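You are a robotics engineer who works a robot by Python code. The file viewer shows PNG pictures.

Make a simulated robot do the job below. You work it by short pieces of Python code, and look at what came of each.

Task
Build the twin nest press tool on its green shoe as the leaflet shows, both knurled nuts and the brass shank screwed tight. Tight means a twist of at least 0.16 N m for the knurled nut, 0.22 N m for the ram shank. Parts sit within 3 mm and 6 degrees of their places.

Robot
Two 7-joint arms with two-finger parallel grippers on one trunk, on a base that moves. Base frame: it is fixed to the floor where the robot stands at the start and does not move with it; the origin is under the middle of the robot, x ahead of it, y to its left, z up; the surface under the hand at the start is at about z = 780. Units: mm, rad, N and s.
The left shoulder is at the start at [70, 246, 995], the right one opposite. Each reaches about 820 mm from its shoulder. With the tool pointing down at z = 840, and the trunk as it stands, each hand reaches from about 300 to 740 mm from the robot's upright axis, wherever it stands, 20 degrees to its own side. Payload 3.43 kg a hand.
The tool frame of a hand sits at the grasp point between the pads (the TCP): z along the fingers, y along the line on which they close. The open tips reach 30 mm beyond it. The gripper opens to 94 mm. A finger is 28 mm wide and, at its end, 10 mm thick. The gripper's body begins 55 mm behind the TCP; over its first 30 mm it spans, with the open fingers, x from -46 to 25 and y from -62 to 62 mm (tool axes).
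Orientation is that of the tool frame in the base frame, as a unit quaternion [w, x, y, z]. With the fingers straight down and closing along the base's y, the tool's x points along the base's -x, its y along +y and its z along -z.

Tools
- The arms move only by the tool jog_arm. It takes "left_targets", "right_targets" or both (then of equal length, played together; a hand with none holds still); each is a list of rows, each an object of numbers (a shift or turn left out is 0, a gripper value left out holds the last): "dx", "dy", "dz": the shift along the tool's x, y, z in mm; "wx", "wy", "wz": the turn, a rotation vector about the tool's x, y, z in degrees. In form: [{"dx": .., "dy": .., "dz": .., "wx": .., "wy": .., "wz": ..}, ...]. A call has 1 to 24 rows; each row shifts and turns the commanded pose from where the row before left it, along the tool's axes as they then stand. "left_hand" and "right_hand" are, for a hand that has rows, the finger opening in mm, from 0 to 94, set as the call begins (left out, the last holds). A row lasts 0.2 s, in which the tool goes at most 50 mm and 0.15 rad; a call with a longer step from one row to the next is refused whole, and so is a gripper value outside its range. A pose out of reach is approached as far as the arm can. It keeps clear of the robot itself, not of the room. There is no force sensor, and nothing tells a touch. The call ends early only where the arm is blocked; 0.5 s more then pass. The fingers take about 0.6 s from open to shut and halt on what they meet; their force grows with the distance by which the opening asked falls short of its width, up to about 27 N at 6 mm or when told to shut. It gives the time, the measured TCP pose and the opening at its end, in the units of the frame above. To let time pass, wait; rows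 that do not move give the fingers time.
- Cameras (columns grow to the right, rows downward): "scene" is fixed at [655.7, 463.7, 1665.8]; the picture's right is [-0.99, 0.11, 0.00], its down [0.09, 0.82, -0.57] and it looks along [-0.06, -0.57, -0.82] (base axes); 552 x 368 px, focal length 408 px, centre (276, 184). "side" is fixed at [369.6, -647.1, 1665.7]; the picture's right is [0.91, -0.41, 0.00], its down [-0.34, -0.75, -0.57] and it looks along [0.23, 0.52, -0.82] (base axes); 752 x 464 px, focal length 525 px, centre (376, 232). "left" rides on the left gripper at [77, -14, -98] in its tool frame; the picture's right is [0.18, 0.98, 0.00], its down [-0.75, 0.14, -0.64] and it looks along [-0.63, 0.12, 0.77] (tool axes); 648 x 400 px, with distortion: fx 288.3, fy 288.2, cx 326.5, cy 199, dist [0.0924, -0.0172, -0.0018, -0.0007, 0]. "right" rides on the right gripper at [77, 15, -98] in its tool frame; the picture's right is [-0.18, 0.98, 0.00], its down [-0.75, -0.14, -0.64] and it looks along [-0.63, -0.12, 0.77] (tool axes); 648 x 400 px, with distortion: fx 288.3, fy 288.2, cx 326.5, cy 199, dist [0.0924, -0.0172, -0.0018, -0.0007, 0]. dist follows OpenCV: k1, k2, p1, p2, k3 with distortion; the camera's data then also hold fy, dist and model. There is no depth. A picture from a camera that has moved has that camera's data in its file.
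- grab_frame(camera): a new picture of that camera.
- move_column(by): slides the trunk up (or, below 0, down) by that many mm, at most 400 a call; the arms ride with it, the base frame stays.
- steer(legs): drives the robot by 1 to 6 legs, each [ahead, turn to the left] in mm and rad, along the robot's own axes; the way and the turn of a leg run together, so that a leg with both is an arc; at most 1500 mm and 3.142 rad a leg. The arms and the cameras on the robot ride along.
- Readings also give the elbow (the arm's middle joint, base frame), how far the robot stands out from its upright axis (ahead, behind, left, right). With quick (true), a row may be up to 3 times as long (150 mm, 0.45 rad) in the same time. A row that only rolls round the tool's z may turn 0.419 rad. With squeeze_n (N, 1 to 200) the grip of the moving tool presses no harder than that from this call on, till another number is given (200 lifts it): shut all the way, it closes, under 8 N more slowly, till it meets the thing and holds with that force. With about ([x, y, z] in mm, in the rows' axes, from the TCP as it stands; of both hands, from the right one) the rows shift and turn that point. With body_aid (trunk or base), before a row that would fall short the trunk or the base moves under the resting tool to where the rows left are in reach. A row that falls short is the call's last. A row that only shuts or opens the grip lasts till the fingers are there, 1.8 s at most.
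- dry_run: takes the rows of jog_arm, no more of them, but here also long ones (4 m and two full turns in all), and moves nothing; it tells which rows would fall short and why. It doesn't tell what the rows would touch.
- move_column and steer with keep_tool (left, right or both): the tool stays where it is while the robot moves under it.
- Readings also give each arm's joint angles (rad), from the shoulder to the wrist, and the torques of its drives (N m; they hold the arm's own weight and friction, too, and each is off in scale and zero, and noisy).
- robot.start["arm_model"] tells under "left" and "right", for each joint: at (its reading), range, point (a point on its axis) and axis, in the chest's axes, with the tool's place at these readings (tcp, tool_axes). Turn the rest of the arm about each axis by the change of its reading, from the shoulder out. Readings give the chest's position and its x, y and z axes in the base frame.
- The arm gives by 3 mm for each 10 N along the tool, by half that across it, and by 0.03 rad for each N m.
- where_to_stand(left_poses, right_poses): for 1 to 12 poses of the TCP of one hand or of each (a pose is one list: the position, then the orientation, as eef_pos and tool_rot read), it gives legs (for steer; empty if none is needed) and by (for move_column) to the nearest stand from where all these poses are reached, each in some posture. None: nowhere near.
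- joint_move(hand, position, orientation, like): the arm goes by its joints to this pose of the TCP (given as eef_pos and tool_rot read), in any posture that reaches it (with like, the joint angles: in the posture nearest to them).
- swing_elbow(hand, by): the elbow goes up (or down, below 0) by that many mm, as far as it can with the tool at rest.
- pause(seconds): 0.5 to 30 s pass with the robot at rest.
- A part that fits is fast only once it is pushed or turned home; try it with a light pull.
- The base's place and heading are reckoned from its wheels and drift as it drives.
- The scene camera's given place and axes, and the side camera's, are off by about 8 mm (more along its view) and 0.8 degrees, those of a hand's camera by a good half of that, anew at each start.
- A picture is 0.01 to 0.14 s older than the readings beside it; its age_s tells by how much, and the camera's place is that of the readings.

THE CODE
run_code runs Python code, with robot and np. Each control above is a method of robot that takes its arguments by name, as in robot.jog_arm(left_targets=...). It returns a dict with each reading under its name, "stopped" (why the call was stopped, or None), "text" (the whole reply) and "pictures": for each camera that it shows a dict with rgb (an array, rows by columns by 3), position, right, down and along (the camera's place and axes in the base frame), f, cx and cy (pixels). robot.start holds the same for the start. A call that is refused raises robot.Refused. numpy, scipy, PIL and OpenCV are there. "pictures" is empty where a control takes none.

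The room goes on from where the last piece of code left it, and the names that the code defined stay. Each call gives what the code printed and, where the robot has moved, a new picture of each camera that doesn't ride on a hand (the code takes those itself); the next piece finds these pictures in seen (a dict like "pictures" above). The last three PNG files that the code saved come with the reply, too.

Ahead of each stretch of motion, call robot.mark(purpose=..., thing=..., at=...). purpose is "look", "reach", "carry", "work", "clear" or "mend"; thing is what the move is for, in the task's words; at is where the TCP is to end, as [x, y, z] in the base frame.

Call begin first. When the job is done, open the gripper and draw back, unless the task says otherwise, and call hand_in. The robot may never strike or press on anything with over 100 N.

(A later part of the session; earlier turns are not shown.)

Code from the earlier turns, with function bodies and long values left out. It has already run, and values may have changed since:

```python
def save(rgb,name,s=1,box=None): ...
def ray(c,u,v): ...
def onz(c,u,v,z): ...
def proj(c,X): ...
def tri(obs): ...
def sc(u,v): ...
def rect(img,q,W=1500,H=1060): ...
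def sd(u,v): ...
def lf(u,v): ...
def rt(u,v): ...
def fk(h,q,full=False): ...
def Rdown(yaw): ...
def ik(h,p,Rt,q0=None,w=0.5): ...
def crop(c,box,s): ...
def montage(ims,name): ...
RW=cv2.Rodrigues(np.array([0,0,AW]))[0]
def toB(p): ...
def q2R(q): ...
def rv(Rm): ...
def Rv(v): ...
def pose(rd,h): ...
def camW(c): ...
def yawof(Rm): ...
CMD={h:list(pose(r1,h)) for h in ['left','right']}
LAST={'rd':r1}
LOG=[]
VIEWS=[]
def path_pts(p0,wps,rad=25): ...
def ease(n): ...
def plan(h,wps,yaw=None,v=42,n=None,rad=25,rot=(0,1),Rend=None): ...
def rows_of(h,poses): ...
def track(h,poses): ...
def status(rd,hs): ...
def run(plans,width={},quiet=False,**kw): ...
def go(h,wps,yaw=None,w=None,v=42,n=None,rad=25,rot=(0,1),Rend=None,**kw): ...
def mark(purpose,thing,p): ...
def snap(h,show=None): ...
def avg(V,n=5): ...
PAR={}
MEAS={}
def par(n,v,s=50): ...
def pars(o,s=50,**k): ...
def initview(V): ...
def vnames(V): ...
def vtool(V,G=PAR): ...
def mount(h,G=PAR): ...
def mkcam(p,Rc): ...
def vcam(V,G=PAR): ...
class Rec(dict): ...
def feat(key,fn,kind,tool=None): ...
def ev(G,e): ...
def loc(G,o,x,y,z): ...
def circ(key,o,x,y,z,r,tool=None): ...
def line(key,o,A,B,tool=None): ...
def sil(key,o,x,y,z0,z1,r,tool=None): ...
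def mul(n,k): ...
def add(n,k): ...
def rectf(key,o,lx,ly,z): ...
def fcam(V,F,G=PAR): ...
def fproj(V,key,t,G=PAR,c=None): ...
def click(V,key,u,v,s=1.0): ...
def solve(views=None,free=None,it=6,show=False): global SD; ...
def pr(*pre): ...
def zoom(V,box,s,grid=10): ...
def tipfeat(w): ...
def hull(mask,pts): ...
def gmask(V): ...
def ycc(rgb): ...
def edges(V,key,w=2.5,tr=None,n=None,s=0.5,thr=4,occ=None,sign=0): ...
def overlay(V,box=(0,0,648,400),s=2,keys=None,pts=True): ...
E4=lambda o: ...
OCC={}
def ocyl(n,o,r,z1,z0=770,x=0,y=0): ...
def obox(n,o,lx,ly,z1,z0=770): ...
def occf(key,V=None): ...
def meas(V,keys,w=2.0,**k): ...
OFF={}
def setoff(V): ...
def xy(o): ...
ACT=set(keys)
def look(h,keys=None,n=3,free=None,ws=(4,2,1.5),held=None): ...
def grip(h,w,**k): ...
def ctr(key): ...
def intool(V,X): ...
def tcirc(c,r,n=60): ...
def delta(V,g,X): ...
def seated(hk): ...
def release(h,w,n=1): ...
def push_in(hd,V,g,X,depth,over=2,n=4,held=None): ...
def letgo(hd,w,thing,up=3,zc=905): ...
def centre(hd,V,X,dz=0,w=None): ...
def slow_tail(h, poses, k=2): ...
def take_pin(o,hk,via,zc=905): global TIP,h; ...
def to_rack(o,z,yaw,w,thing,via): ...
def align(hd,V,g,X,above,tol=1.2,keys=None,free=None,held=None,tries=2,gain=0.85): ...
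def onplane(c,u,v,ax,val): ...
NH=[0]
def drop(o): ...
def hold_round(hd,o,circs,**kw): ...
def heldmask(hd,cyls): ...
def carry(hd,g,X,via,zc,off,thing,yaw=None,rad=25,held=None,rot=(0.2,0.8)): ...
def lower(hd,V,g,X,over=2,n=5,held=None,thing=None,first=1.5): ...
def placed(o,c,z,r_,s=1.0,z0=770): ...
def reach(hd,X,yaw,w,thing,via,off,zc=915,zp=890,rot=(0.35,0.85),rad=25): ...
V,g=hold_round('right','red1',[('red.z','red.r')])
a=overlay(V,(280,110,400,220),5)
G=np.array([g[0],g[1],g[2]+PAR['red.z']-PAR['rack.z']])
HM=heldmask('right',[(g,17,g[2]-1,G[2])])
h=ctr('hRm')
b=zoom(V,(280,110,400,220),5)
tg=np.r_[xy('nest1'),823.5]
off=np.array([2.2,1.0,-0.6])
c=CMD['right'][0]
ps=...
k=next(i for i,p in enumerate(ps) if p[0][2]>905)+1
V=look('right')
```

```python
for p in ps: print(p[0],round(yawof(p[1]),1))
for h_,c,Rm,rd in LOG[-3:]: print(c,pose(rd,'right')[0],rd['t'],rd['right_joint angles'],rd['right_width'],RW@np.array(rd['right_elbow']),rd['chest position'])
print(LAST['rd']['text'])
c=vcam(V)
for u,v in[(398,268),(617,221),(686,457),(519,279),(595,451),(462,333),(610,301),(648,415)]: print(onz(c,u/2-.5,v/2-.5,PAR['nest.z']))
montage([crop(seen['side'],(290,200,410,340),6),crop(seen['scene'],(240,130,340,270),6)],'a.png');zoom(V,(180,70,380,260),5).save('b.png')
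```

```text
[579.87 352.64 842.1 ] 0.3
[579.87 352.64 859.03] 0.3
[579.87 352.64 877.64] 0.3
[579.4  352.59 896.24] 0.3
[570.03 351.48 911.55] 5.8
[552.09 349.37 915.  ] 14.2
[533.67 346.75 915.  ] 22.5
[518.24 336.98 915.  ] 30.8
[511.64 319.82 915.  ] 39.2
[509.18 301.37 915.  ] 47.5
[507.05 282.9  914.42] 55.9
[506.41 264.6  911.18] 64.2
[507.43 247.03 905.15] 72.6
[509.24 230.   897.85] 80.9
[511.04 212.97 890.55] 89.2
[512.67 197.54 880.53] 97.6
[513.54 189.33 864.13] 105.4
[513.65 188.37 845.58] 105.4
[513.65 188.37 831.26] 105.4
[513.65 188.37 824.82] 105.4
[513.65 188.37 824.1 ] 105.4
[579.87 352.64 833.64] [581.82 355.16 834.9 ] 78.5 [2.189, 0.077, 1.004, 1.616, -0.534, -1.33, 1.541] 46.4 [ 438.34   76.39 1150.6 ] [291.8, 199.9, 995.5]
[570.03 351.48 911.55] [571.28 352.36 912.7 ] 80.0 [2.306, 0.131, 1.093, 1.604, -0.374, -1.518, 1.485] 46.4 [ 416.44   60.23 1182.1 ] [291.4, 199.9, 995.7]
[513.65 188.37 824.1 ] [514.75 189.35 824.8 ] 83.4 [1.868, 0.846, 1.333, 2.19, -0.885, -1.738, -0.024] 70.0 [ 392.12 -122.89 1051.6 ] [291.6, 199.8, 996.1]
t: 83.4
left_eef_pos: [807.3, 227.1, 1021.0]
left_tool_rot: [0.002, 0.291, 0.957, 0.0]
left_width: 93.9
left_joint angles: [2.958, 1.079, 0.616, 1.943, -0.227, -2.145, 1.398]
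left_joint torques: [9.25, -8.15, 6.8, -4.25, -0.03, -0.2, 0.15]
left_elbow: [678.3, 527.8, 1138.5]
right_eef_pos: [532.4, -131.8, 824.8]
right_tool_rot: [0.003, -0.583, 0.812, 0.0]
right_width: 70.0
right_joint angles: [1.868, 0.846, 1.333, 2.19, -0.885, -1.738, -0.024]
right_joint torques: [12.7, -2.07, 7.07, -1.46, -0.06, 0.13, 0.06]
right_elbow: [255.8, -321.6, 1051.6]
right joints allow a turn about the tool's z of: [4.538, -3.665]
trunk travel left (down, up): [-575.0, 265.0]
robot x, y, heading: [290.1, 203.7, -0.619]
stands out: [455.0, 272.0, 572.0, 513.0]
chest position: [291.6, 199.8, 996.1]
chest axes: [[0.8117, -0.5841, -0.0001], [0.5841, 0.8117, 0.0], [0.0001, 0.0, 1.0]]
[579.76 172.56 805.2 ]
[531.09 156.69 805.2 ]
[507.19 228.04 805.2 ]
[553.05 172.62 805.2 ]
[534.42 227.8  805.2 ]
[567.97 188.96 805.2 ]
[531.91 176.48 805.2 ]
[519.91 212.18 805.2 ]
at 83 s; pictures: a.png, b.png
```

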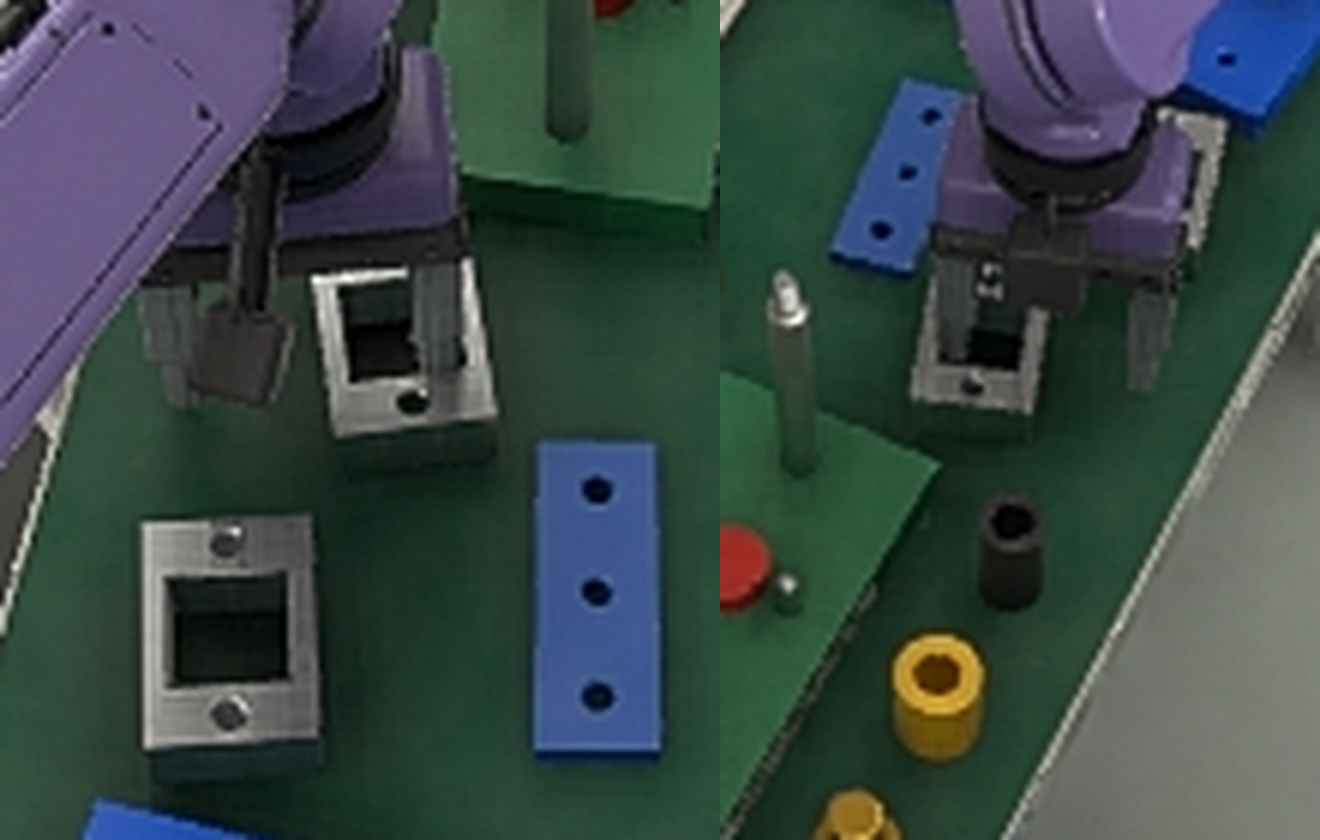

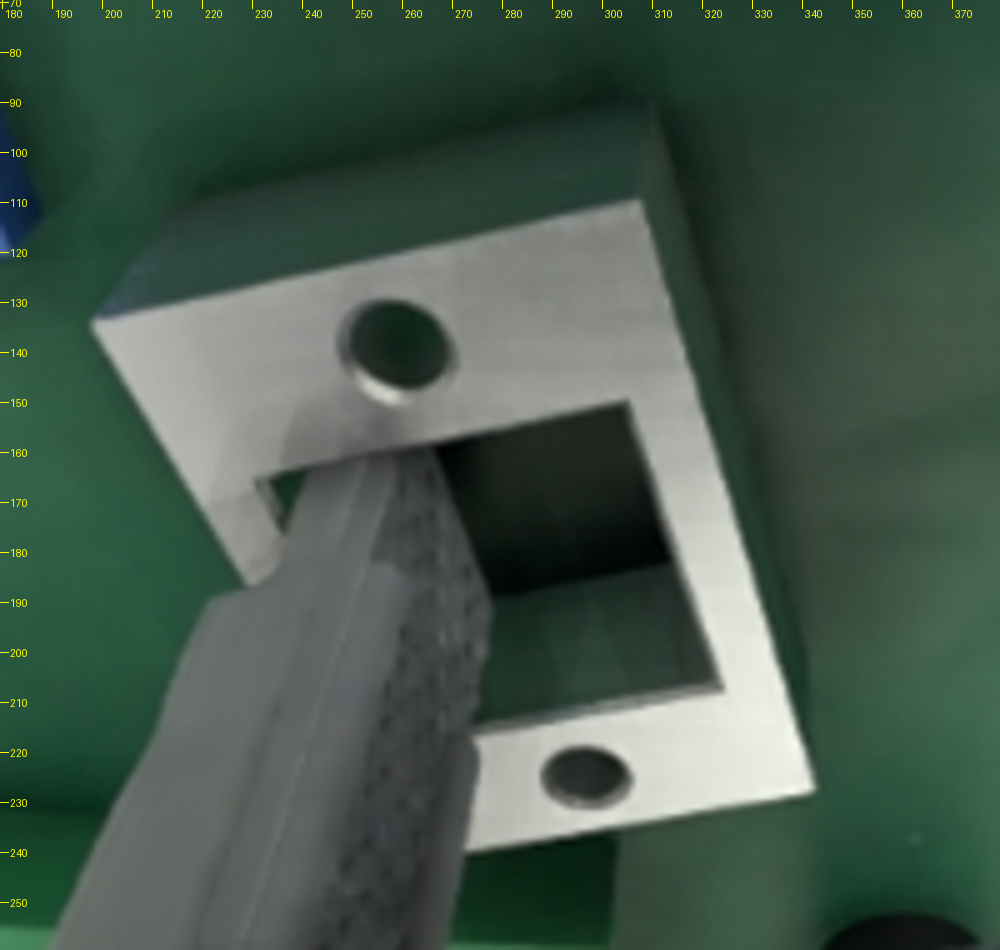

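```python
def mknest(o,x,y,yaw,z='nest.z',s=5):
    pars(o,s,x=x,y=y,yaw=yaw);rectf(o,o,'nest.lx','nest.ly',z)
    circ(o+'.h0',o,0,mul('nest.d',-1),z,'nest.r');circ(o+'.h1',o,0,'nest.d',z,'nest.r');return E4(o)+[o+'.h0',o+'.h1']
for k in [k for k in MEAS if k[0]==V['id'] and k[1].startswith('nest1')]: del MEAS[k]
drop('nest1');ks=mknest('nest2',543.7,200.2,18.4);obox('nest2','nest2','nest.lx','nest.ly','nest.z');ACT.update(ks)
for w in(3,1.5): meas(V,ACT,w);solve([V['id']],['v%d.'%V['id'],'nest2.'],it=3,show=True)
pr('nest2');off=OFF['right'];c=CMD['right'][0]
tg=np.r_[xy('nest2'),846];mark('mend','nest',tg)
go('right',[c+[0,0,24],tg-off],yaw=PAR['nest2.yaw']+90,rad=6,v=12,rot=(0.5,1))
V=look('right',free=['nest2.']);print('nest in tool',intool(V,np.r_[xy('nest2'),PAR['nest.z']]),PAR['nest2.yaw']+90-yawof(vtool(V)[1]));pr('nest2')
overlay(V).save('a.png')
```

```text
n 507 median|r| 0.199 rms 0.736
n 489 median|r| 0.197 rms 0.441
nest2.x=543.76(0.06) nest2.y=200.56(0.05) nest2.yaw=18.69(0.09)
t=85.1 right cmd [541.81 199.89 845.66] yaw 108.7 err [ 1.79 -0.19  0.74] rot [0.29 0.14 0.14] w 70.0 q7 -0.115 tq [14.51, -2.0, 7.62, -2.26, 0.0, 0.11, 0.07] stop None
n 467 median|r| 0.182 rms 0.451
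view 43 tool [542.61 200.51 845.53] off [ 0.79  0.62 -0.13] rot err [0.27 0.1  0.09] a [ 1.   -0.81  0.87] b [1.32 1.45 0.65]
nest in tool [ 0.67 -0.81 40.33] 0.02130777996433153
nest2.x=543.52(0.07) nest2.y=200.33(0.07) nest2.yaw=18.80(0.09)
at 85 s; pictures: scene, side, a.png
```

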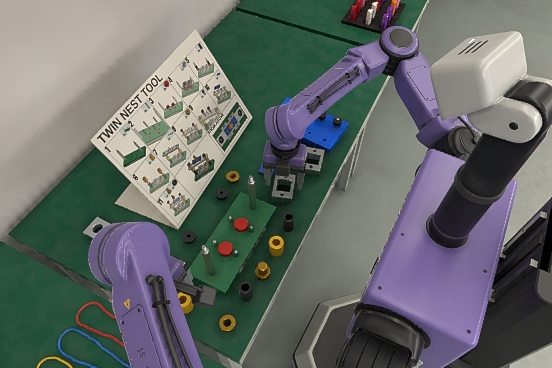

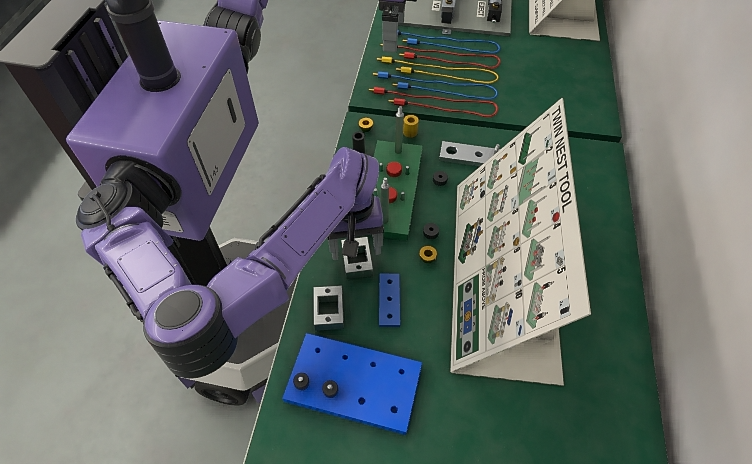

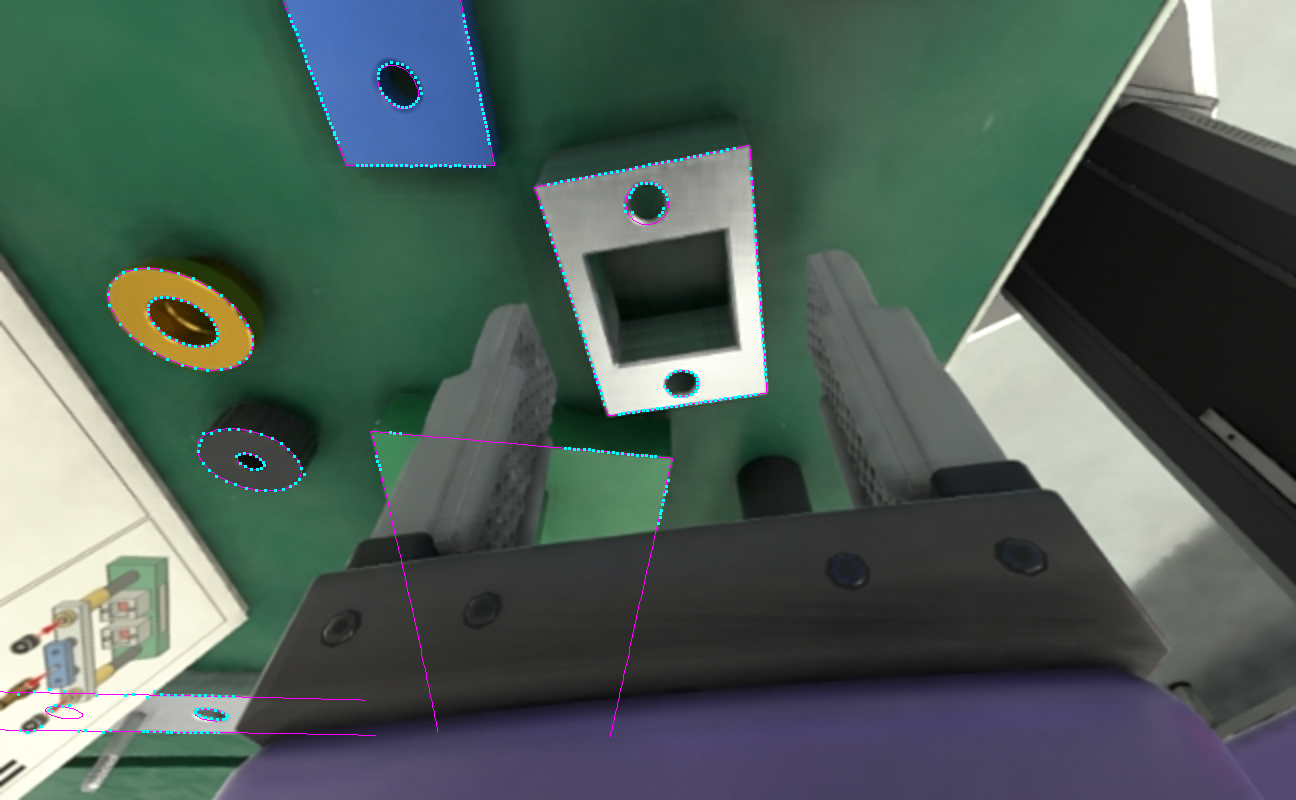

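```python
p,Rm=vtool(V);tg=np.r_[xy('nest2'),823.5];mark('reach','nest',tg)
go('right',[CMD['right'][0]+(tg-p)],w=64,v=12)
def hold_nest(o):
    grip('right',0,quiet=True);drop(o);NH[0]+=1;n='H%d'%NH[0];ks=mknest(n,PAR[o+'.x'],PAR[o+'.y'],PAR[o+'.yaw'],s=2)
    V=look('right',list(ACT)+ks,n=3,free=[n+'.'],ws=(3,1.5));g=intool(V,np.r_[xy(n),PAR['nest.z']]);dy=PAR[n+'.yaw']+90-yawof(vtool(V)[1])
    print('grip',g,'yaw in grip',dy,'shifted',xy(n)-xy(o),'w',V['rd']['right_width']);return V,g,dy
V,g,dyaw=hold_nest('nest2')
overlay(V).save('a.png')
```

```text
t=86.0 right cmd [542.73 199.71 823.63] yaw 108.7 err [1.34 0.91 1.67] rot [0.25 0.04 0.05] w 64.3 q7 -0.119 tq [13.66, -0.85, 7.45, -1.22, -0.06, 0.14, 0.03] stop None
n 456 median|r| 0.19 rms 0.535
view 44 tool [543.87 200.53 824.29] off [1.14 0.82 0.65] rot err [0.27 0.08 0.07] a [-0.5   0.22  0.11] b [1.02 0.81 0.12]
grip [ 0.17  0.1  19.09] yaw in grip 0.08005712742048843 shifted [0.28 0.1 ] w 51.6
at 87 s; pictures: scene, side, a.png
```

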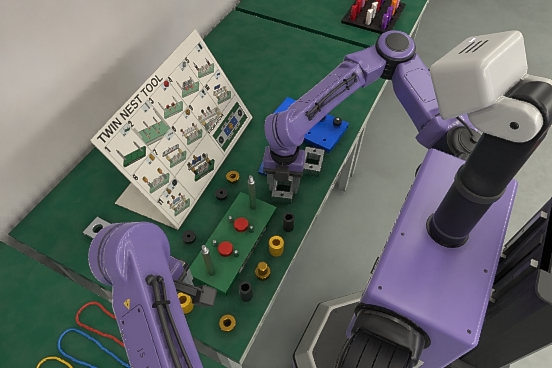

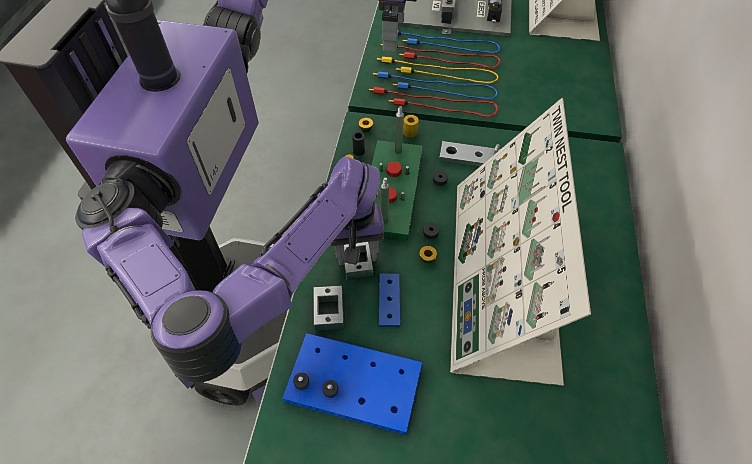

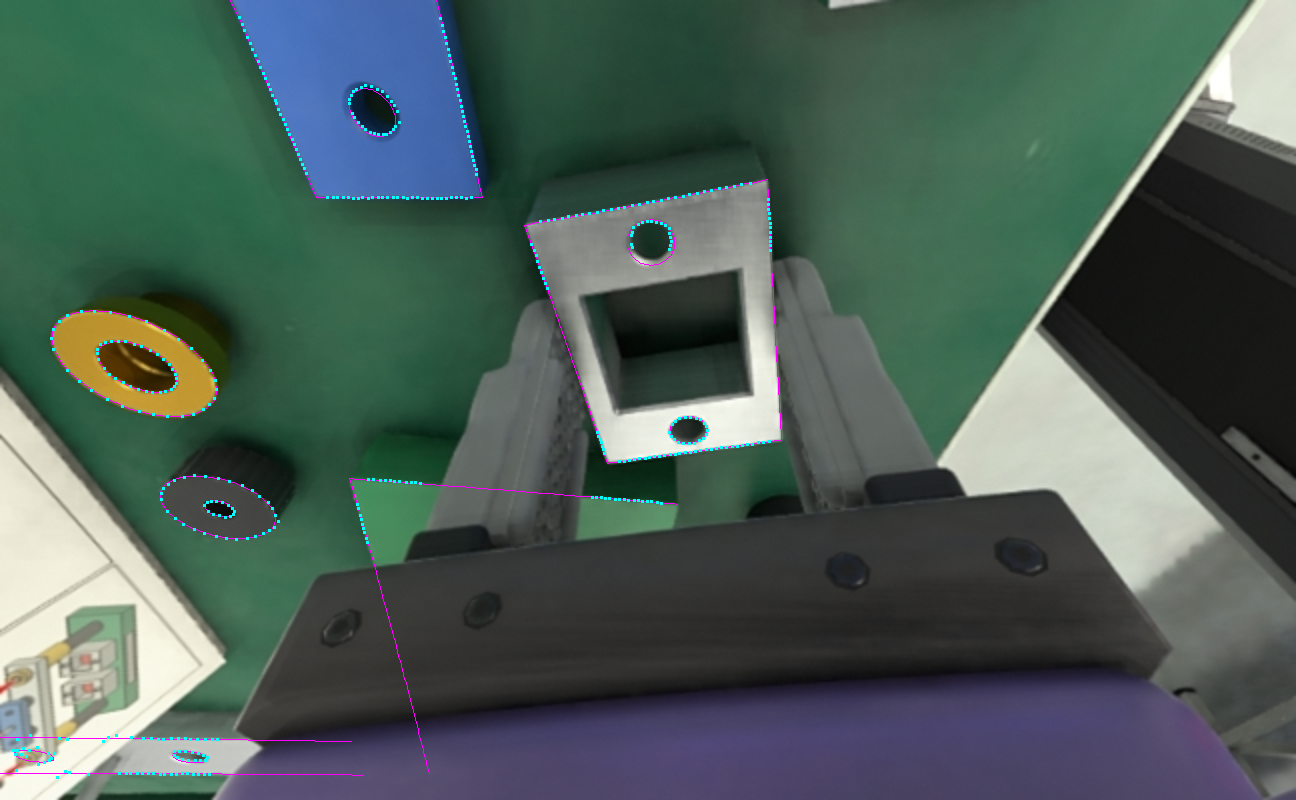

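```python
PLK=[k for k in ACT if k.startswith('plate')]
for k in PLK: ACT.discard(k)
for k in [k for k in MEAS if k[1].startswith('plate') and k[0] in(42,43,44)]: del MEAS[k]
def boxmask(hd,g,lx,ly,z0,z1):
    c=mkcam(*mount(hd));m=np.zeros((400,648),np.uint8)
    P_=np.array([[g[0]+x*(lx/2+1.5),g[1]+y*(ly/2+1.5),z] for x in np.linspace(-1,1,9) for y in(-1,1) for z in(z0,z1)]);d=P_-c['position']
    hull(m,proj(c,P_[(d@c['along'])*2.2>np.linalg.norm(d,axis=1)]));return m
G=np.array([g[0],g[1],g[2]+24]);HM=boxmask('right',g,76,52,g[2],G[2])
h=ctr('hLm');yw=PAR['shoe.yaw']-dyaw-0.1;tg=h+[0,0,60]-Rdown(yw)@G;off=np.array([0.8,0.8,0]);c=CMD['right'][0]
mark('carry','nest',h-Rdown(yw)@G)
run({'right':plan('right',[np.r_[c[:2],900],[c[0]+5,c[1]+20,1000],np.r_[tg[:2]-off[:2],1000],tg-off],yaw=yw,rad=45,rot=(0.12,0.72))})
V=look('right',held=HM);print('to place',delta(V,G,h),'yaw err',PAR['shoe.yaw']-dyaw-yawof(vtool(V)[1]))
overlay(V).save('a.png')
```

```text
t=92.3 right cmd [580.57 425.89 904.12] yaw 0.4 err [-0.73  1.95 -1.12] rot [ 0.07 -0.22  0.11] w 51.6 q7 1.513 tq [17.09, 7.78, 5.46, -7.93, 0.0, 0.13, 0.02] stop None
n 524 median|r| 0.164 rms 0.37
view 45 tool [581.66 427.04 903.63] off [ 1.09  1.15 -0.49] rot err [ 0.   -0.17  0.12] a [-1.82  0.8  -0.63] b [-0.9  -1.4   0.76]
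to place [ -0.42  -0.35 -59.51] yaw err -0.015656417097513364
at 92 s; pictures: scene, side, a.png
```

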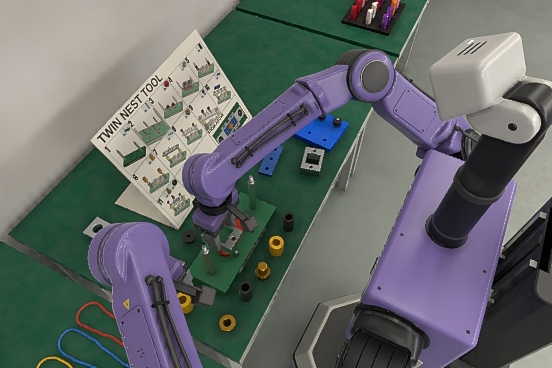

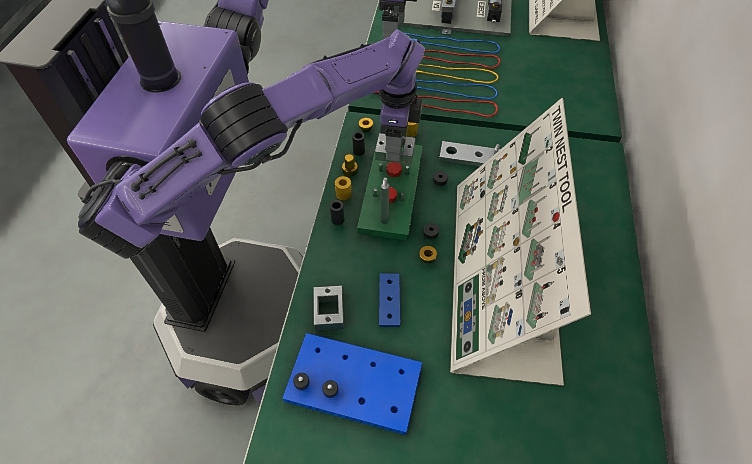

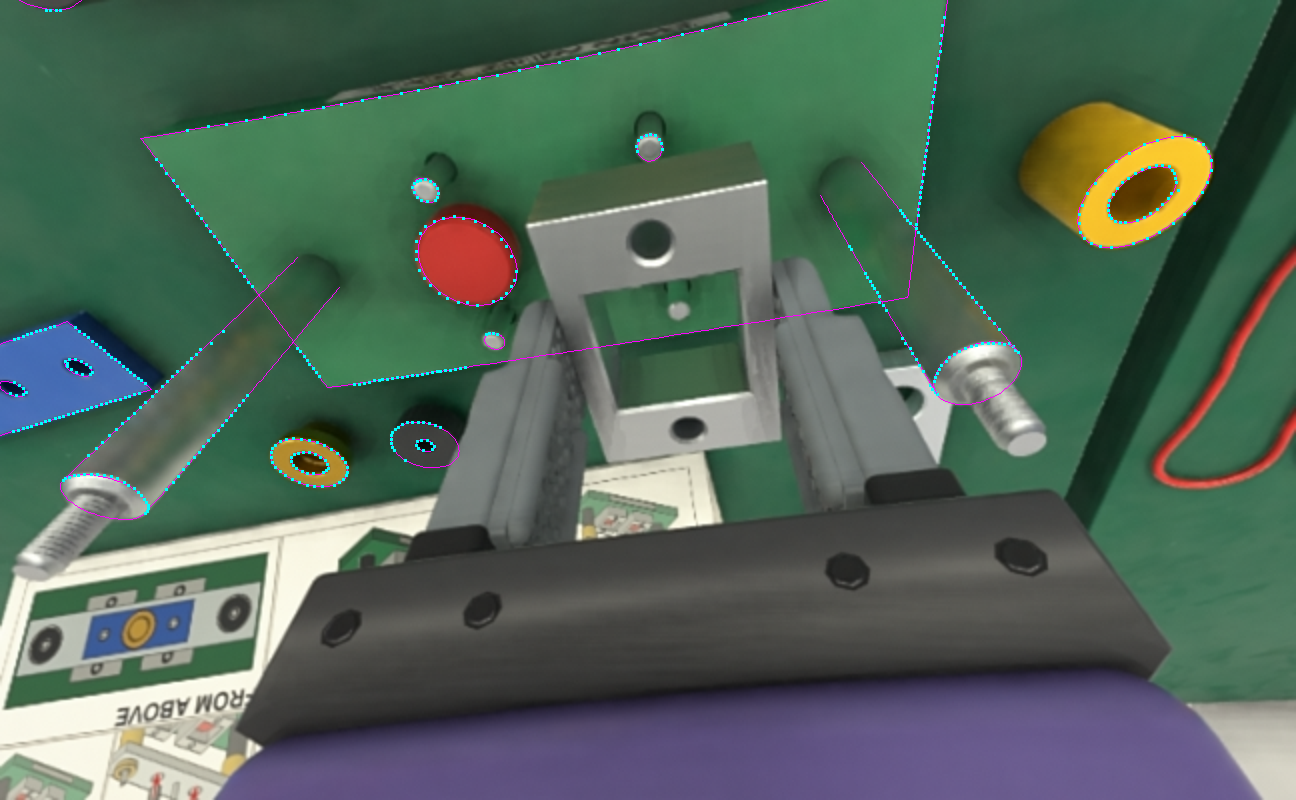

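```python
def approach(hd,V,g,X,above,held=None,v=18,yaw=None):
    d=delta(V,g,X);go(hd,[CMD[hd][0]+d+[0,0,above]],v=v,yaw=yaw,quiet=True);V=look(hd,held=held);print('to place',delta(V,g,X));return V
V=approach('right',V,G,h,23.5,held=HM)
V=align('right',V,G,h,22.5,tol=1.0,held=HM)
if np.hypot(*delta(V,G,h)[:2])<1.0:
    for k in['dLn','dLf','anvL']: ACT.discard(k)
    V=lower('right',V,G,h,2,n=6,held=HM,thing='nest')
overlay(V).save('a.png')
```

```text
n 492 median|r| 0.18 rms 0.374
view 46 tool [581.52 427.   868.11] off [ 1.37  1.46 -0.  ] rot err [ 0.01 -0.16  0.1 ] a [-0.85 -0.05 -0.71] b [-0.18 -0.19 -0.68]
to place [ -0.27  -0.32 -23.99]
t=94.7 right cmd [579.88 425.22 842.12] yaw 0.4 err [-0.32  1.6   4.48] rot [ 0.1  -0.33  0.25] w 51.7 q7 1.494 tq [14.15, 5.89, 4.83, -5.3, 0.13, -0.09, 0.05] stop None
n 447 median|r| 0.194 rms 0.417
view 47 tool [580.55 426.09 846.31] off [0.67 0.87 4.19] rot err [ 0.   -0.23  0.16] a [-0.99  0.72  0.29] b [ 0.42 -0.6  -0.07]
left to go [ 0.64  0.6  -2.19]
at 95 s; pictures: scene, side, a.png
```

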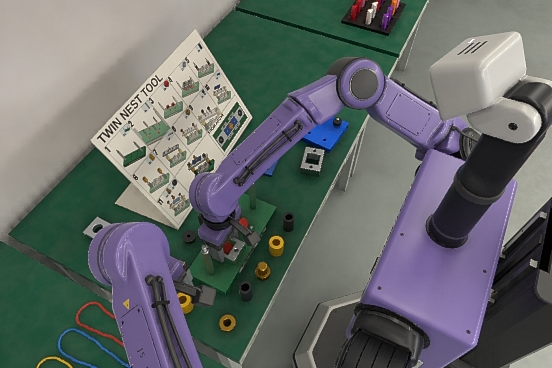

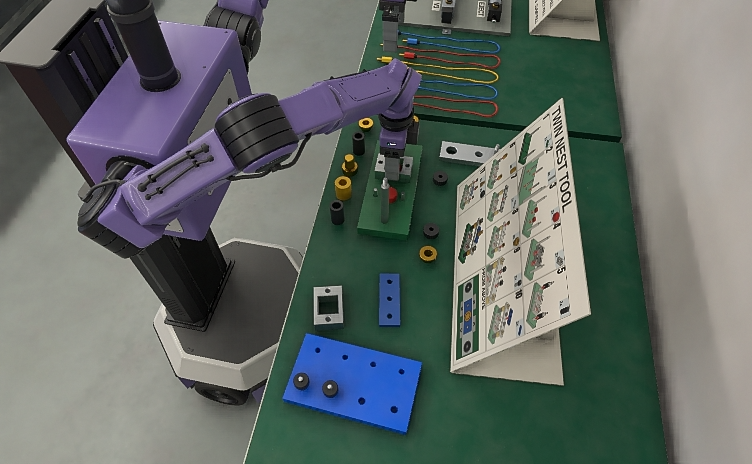

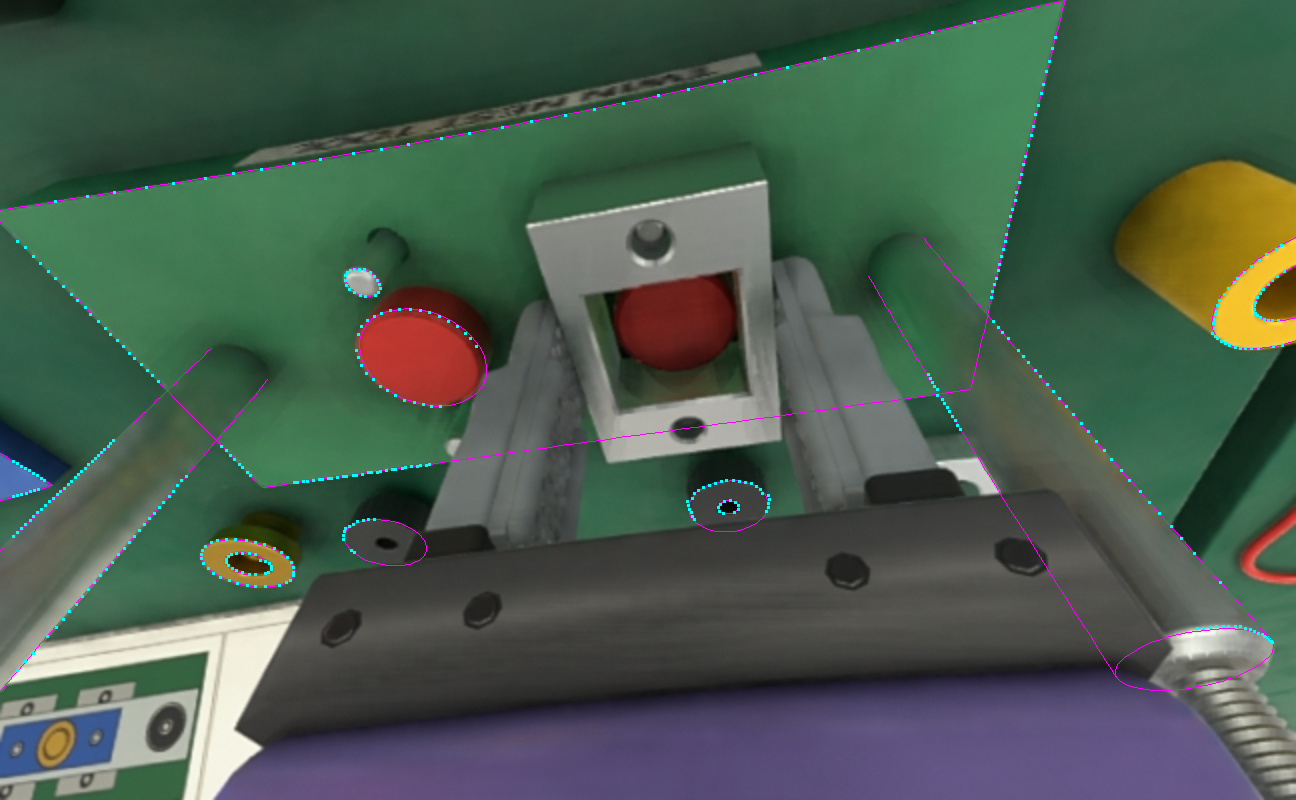

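```python
par('nest.t',24,3);n_='H%d'%NH[0]
line('heldn.b',None,(g[0]+38,-26,add('nest.t',g[2])),(g[0]+38,26,add('nest.t',g[2])),tool=True)
for i in(45,46,47):
    for w in(3,1.5): edges(VIEWS[i],'heldn.b',w=w,thr=2);solve([i],['nest.t'],it=3)
    pr('nest.t')
for k in [k for k in MEAS if k[1]=='heldn.b']: del MEAS[k]
par('tab.z',781,5)
line('rack.b3','rack',(mul('rack.lx',-.5),mul('rack.ly',.5),'tab.z'),(mul('rack.lx',-.5),mul('rack.ly',-.5),'tab.z'))
for i in(2,6,7):
    for w in(4,1.5): edges(VIEWS[i],'rack.b3',w=w);solve([i],['tab.z'],it=3)
    pr('tab.z')
montage([overlay(VIEWS[47],(250,60,400,150),6,keys=['heldn.b']),overlay(VIEWS[6],(280,50,420,140),6,keys=['rack.b3'])],'a.png')
```

```text
nest.t=25.41(0.14)
nest.t=25.47(0.14)
nest.t=25.97(0.16)
tab.z=779.36(0.24)
tab.z=779.66(0.14)
tab.z=779.62(0.14)
at 95 s; pictures: a.png
```

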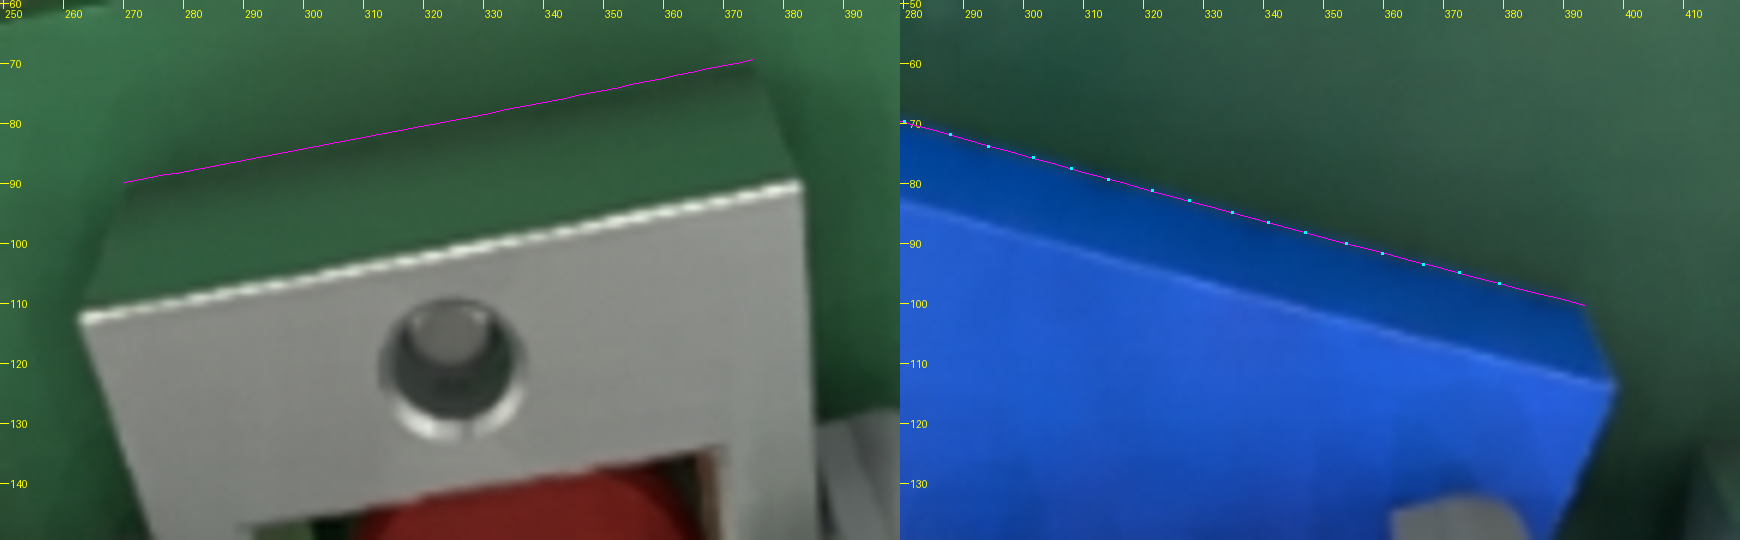

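```python
for k in [k for k in MEAS if k[1]=='rack.b3']: del MEAS[k]
TAB=779.1
letgo('right',62,'nest',up=3.5)
par('nestp.z',PAR['shoe.z']+26,1);ks=mknest('nestL',h[0],h[1],PAR['shoe.yaw']+90,'nestp.z',1);obox('nestL','nestL','nest.lx','nest.ly','nestp.z');ACT.update(ks)
for k in['dLn','dLf','anvL']: OCC.pop(k,None)
tg=np.r_[xy('nest0'),852];off=np.array([2.0,0.8,0]);c=CMD['right'][0];mark('reach','nest',np.r_[xy('nest0'),823.5])
run({'right':plan('right',[np.r_[c[:2],985],[550,250,985],np.r_[tg[:2]-off[:2],915],tg-off],yaw=PAR['nest0.yaw']+90,rad=45,rot=(0.2,0.8))})
V=look('right');print('nest in tool',intool(V,np.r_[xy('nest0'),PAR['nest.z']]),PAR['nest0.yaw']+90-yawof(vtool(V)[1]))
overlay(V).save('a.png')
```

```text
t=100.8 right cmd [511.42  84.12 852.  ] yaw 104.1 err [ 1.39  0.54 -1.3 ] rot [ 0.32 -0.12 -0.21] w 61.7 q7 -0.204 tq [10.62, -2.99, 7.07, -1.41, -0.06, 0.12, 0.0] stop None
n 388 median|r| 0.123 rms 0.337
view 48 tool [512.77  84.45 851.57] off [ 1.36  0.33 -0.43] rot err [ 0.29 -0.07 -0.18] a [ 0.04  0.21 -0.87] b [ 1.06 -0.37  0.36]
nest in tool [-0.09 -0.62 46.38] 0.17568927632851228
at 101 s; pictures: scene, side, a.png
```

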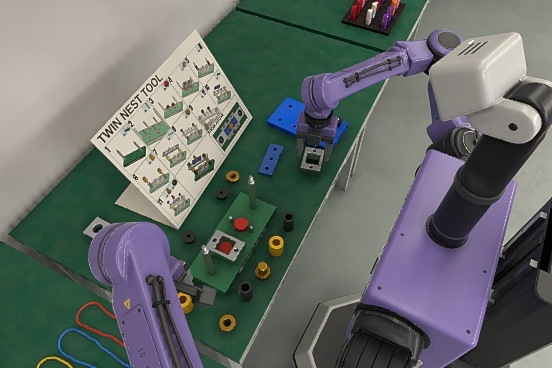

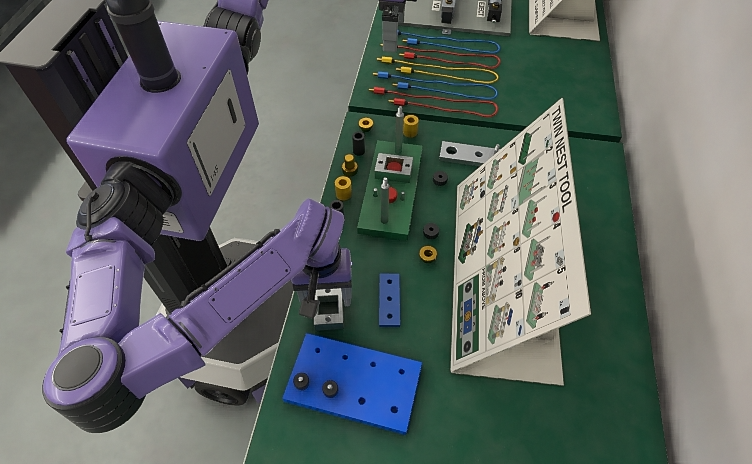

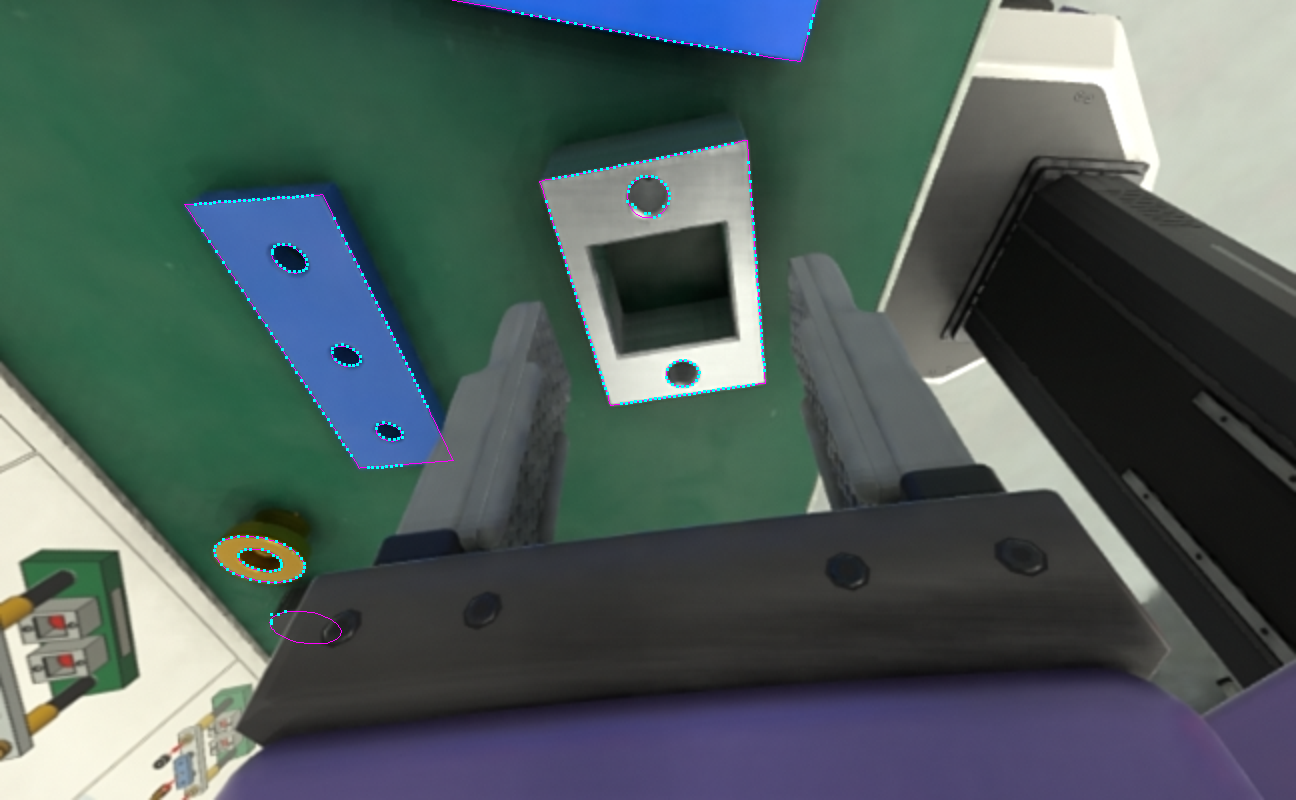

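```python
p,Rm=vtool(V);tg=np.r_[xy('nest0'),823.0];mark('reach','nest',tg)
go('right',[CMD['right'][0]+(tg-p)],w=66,v=14)
V,g,dyaw=hold_nest('nest0');a=overlay(V,(230,50,430,250),4)
G=np.array([g[0],g[1],g[2]+26]);HM=boxmask('right',g,76,52,g[2],G[2])
h=ctr('hRm');yw=PAR['shoe.yaw']-dyaw;tg=h+[0,0,60]-Rdown(yw)@G;off=np.array([1.3,1.5,0]);c=CMD['right'][0]
mark('carry','nest',h-Rdown(yw)@G)
run({'right':plan('right',[np.r_[c[:2],900],[540,190,1005],np.r_[tg[:2]-off[:2],1005],tg-off],yaw=yw,rad=40,rot=(0.1,0.68))})
V=look('right',held=HM);print('to place',delta(V,G,h),'yaw err',PAR['shoe.yaw']-dyaw-yawof(vtool(V)[1]))
overlay(V).save('a.png');montage([a,zoom(V,(230,50,430,250),4)],'b.png')
```

```text
t=101.8 right cmd [512.06  84.59 823.43] yaw 104.1 err [ 0.97  0.45 -0.53] rot [ 0.32 -0.12 -0.21] w 65.8 q7 -0.234 tq [10.55, -2.64, 7.03, -0.88, -0.06, 0.14, 0.01] stop None
n 378 median|r| 0.14 rms 0.421
view 49 tool [513.38  84.71 823.56] off [1.32 0.12 0.13] rot err [ 0.29 -0.06 -0.12] a [-0.01  0.2  -0.66] b [ 0.49  0.09 -0.25]
grip [ 0.2   0.02 18.37] yaw in grip 0.18738186022781633 shifted [ 0.01 -0.32] w 51.9
t=107.8 right cmd [580.79 353.74 905.4 ] yaw 0.4 err [0.86 2.39 0.1 ] rot [-0.11 -0.03  0.12] w 51.9 q7 1.536 tq [16.46, 5.2, 6.55, -7.02, 0.0, 0.11, 0.0] stop None
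n 489 median|r| 0.239 rms 0.501
view 50 tool [581.54 355.55 905.87] off [0.75 1.81 0.48] rot err [-0.15 -0.04  0.04] a [ 0.1   0.57 -0.37] b [-0.2  -0.99 -0.18]
to place [  0.52  -0.2  -60.48] yaw err -0.043310832571449576
at 108 s; pictures: scene, side, a.png, b.png
```

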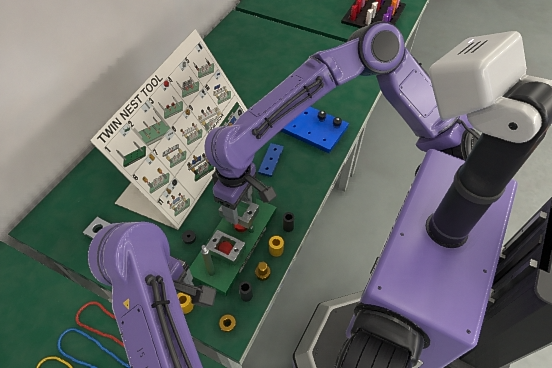

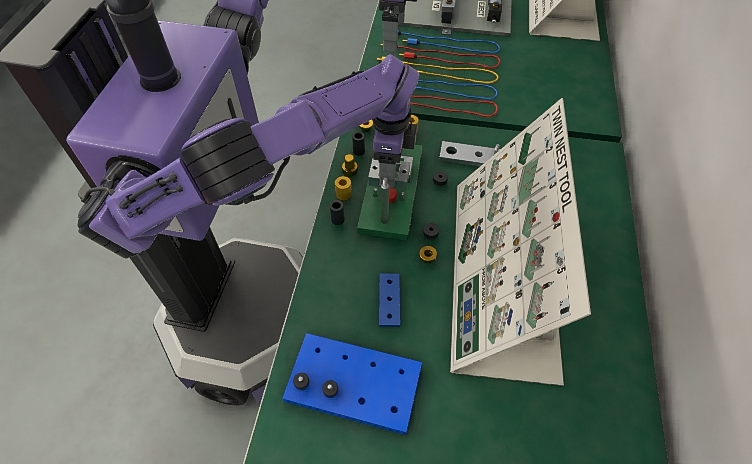

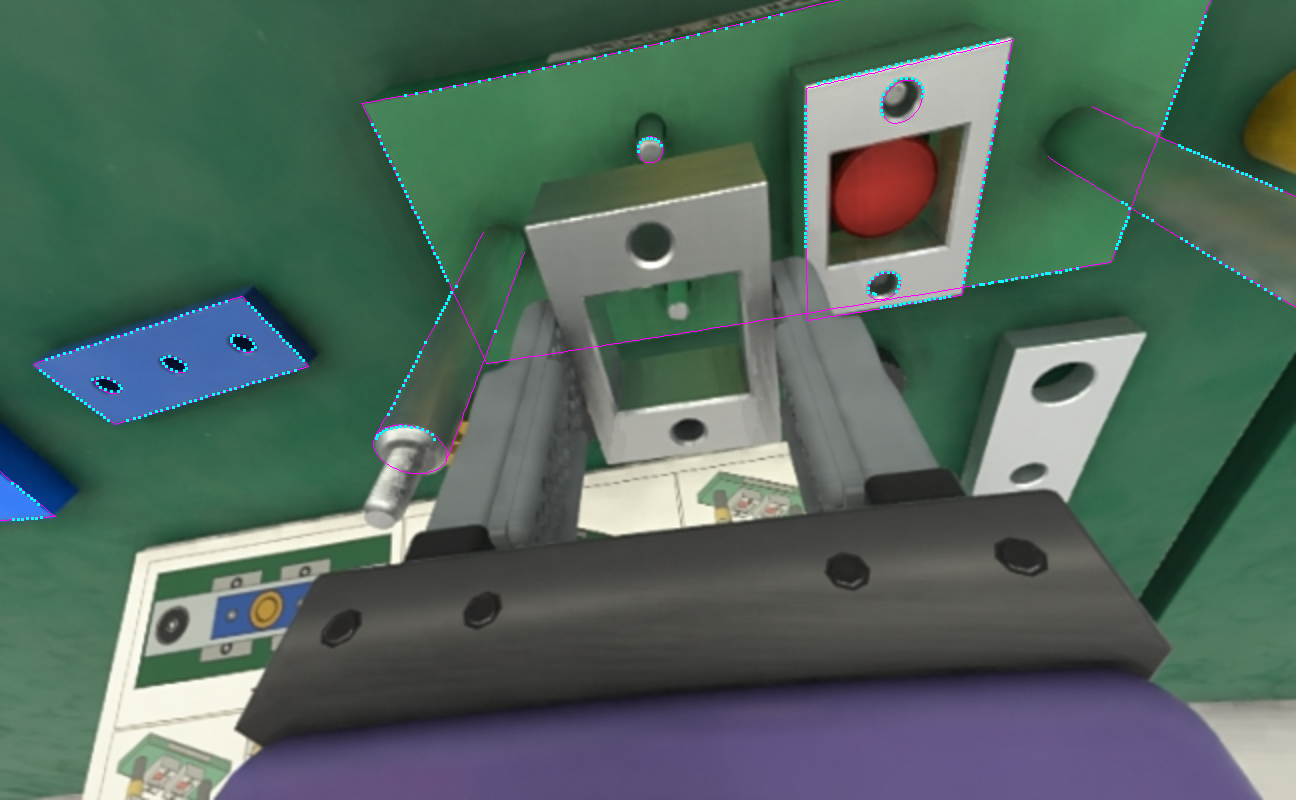

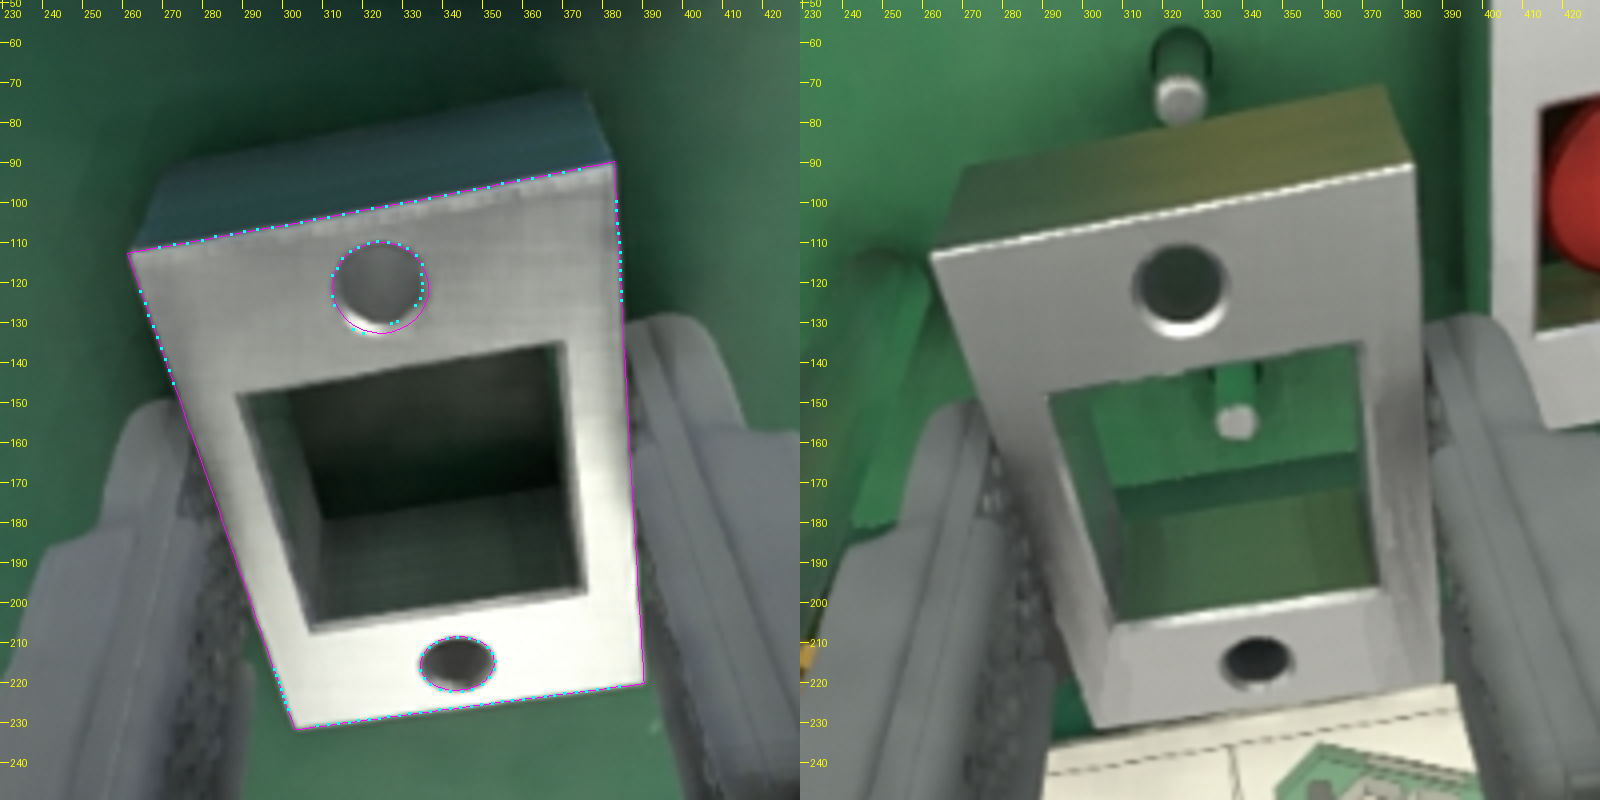

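```python
solve([V['id']],['v%d.'%V['id'],'nestL.','nestp.'],it=3);pr('nestL','nestp')
V=approach('right',V,G,h,23.5,held=HM)
V=align('right',V,G,h,22.5,tol=1.0,held=HM)
if np.hypot(*delta(V,G,h)[:2])<1.0:
    for k in['dRn','dRf','anvR']: ACT.discard(k)
    V=lower('right',V,G,h,2,n=6,held=HM,thing='nest')
overlay(V).save('a.png')
```

```text
nestL.x=580.40(0.08) nestL.y=426.33(0.09) nestL.yaw=90.53(0.09)
nestp.z=827.20(0.19)
n 435 median|r| 0.119 rms 0.37
view 51 tool [582.64 355.57 870.62] off [1.3  1.81 2.03] rot err [-0.16 -0.03  0.12] a [-1.1  -0.36  0.78] b [ 0.15 -0.66  0.38]
to place [ -0.57  -0.2  -25.22]
t=110.4 right cmd [580.77 353.56 841.37] yaw 0.4 err [-0.86  2.11  4.43] rot [-0.08 -0.14  0.12] w 51.9 q7 1.525 tq [14.4, 3.2, 5.7, -5.18, 0.31, -0.08, 0.01] stop None
n 366 median|r| 0.092 rms 0.327
view 52 tool [581.1  355.51 845.53] off [0.33 1.95 4.16] rot err [-0.24 -0.13  0.08] a [-1.19  0.16  0.27] b [-0.63 -0.04  0.35]
left to go [ 0.89 -0.09 -0.13]
at 111 s; pictures: scene, side, a.png
```

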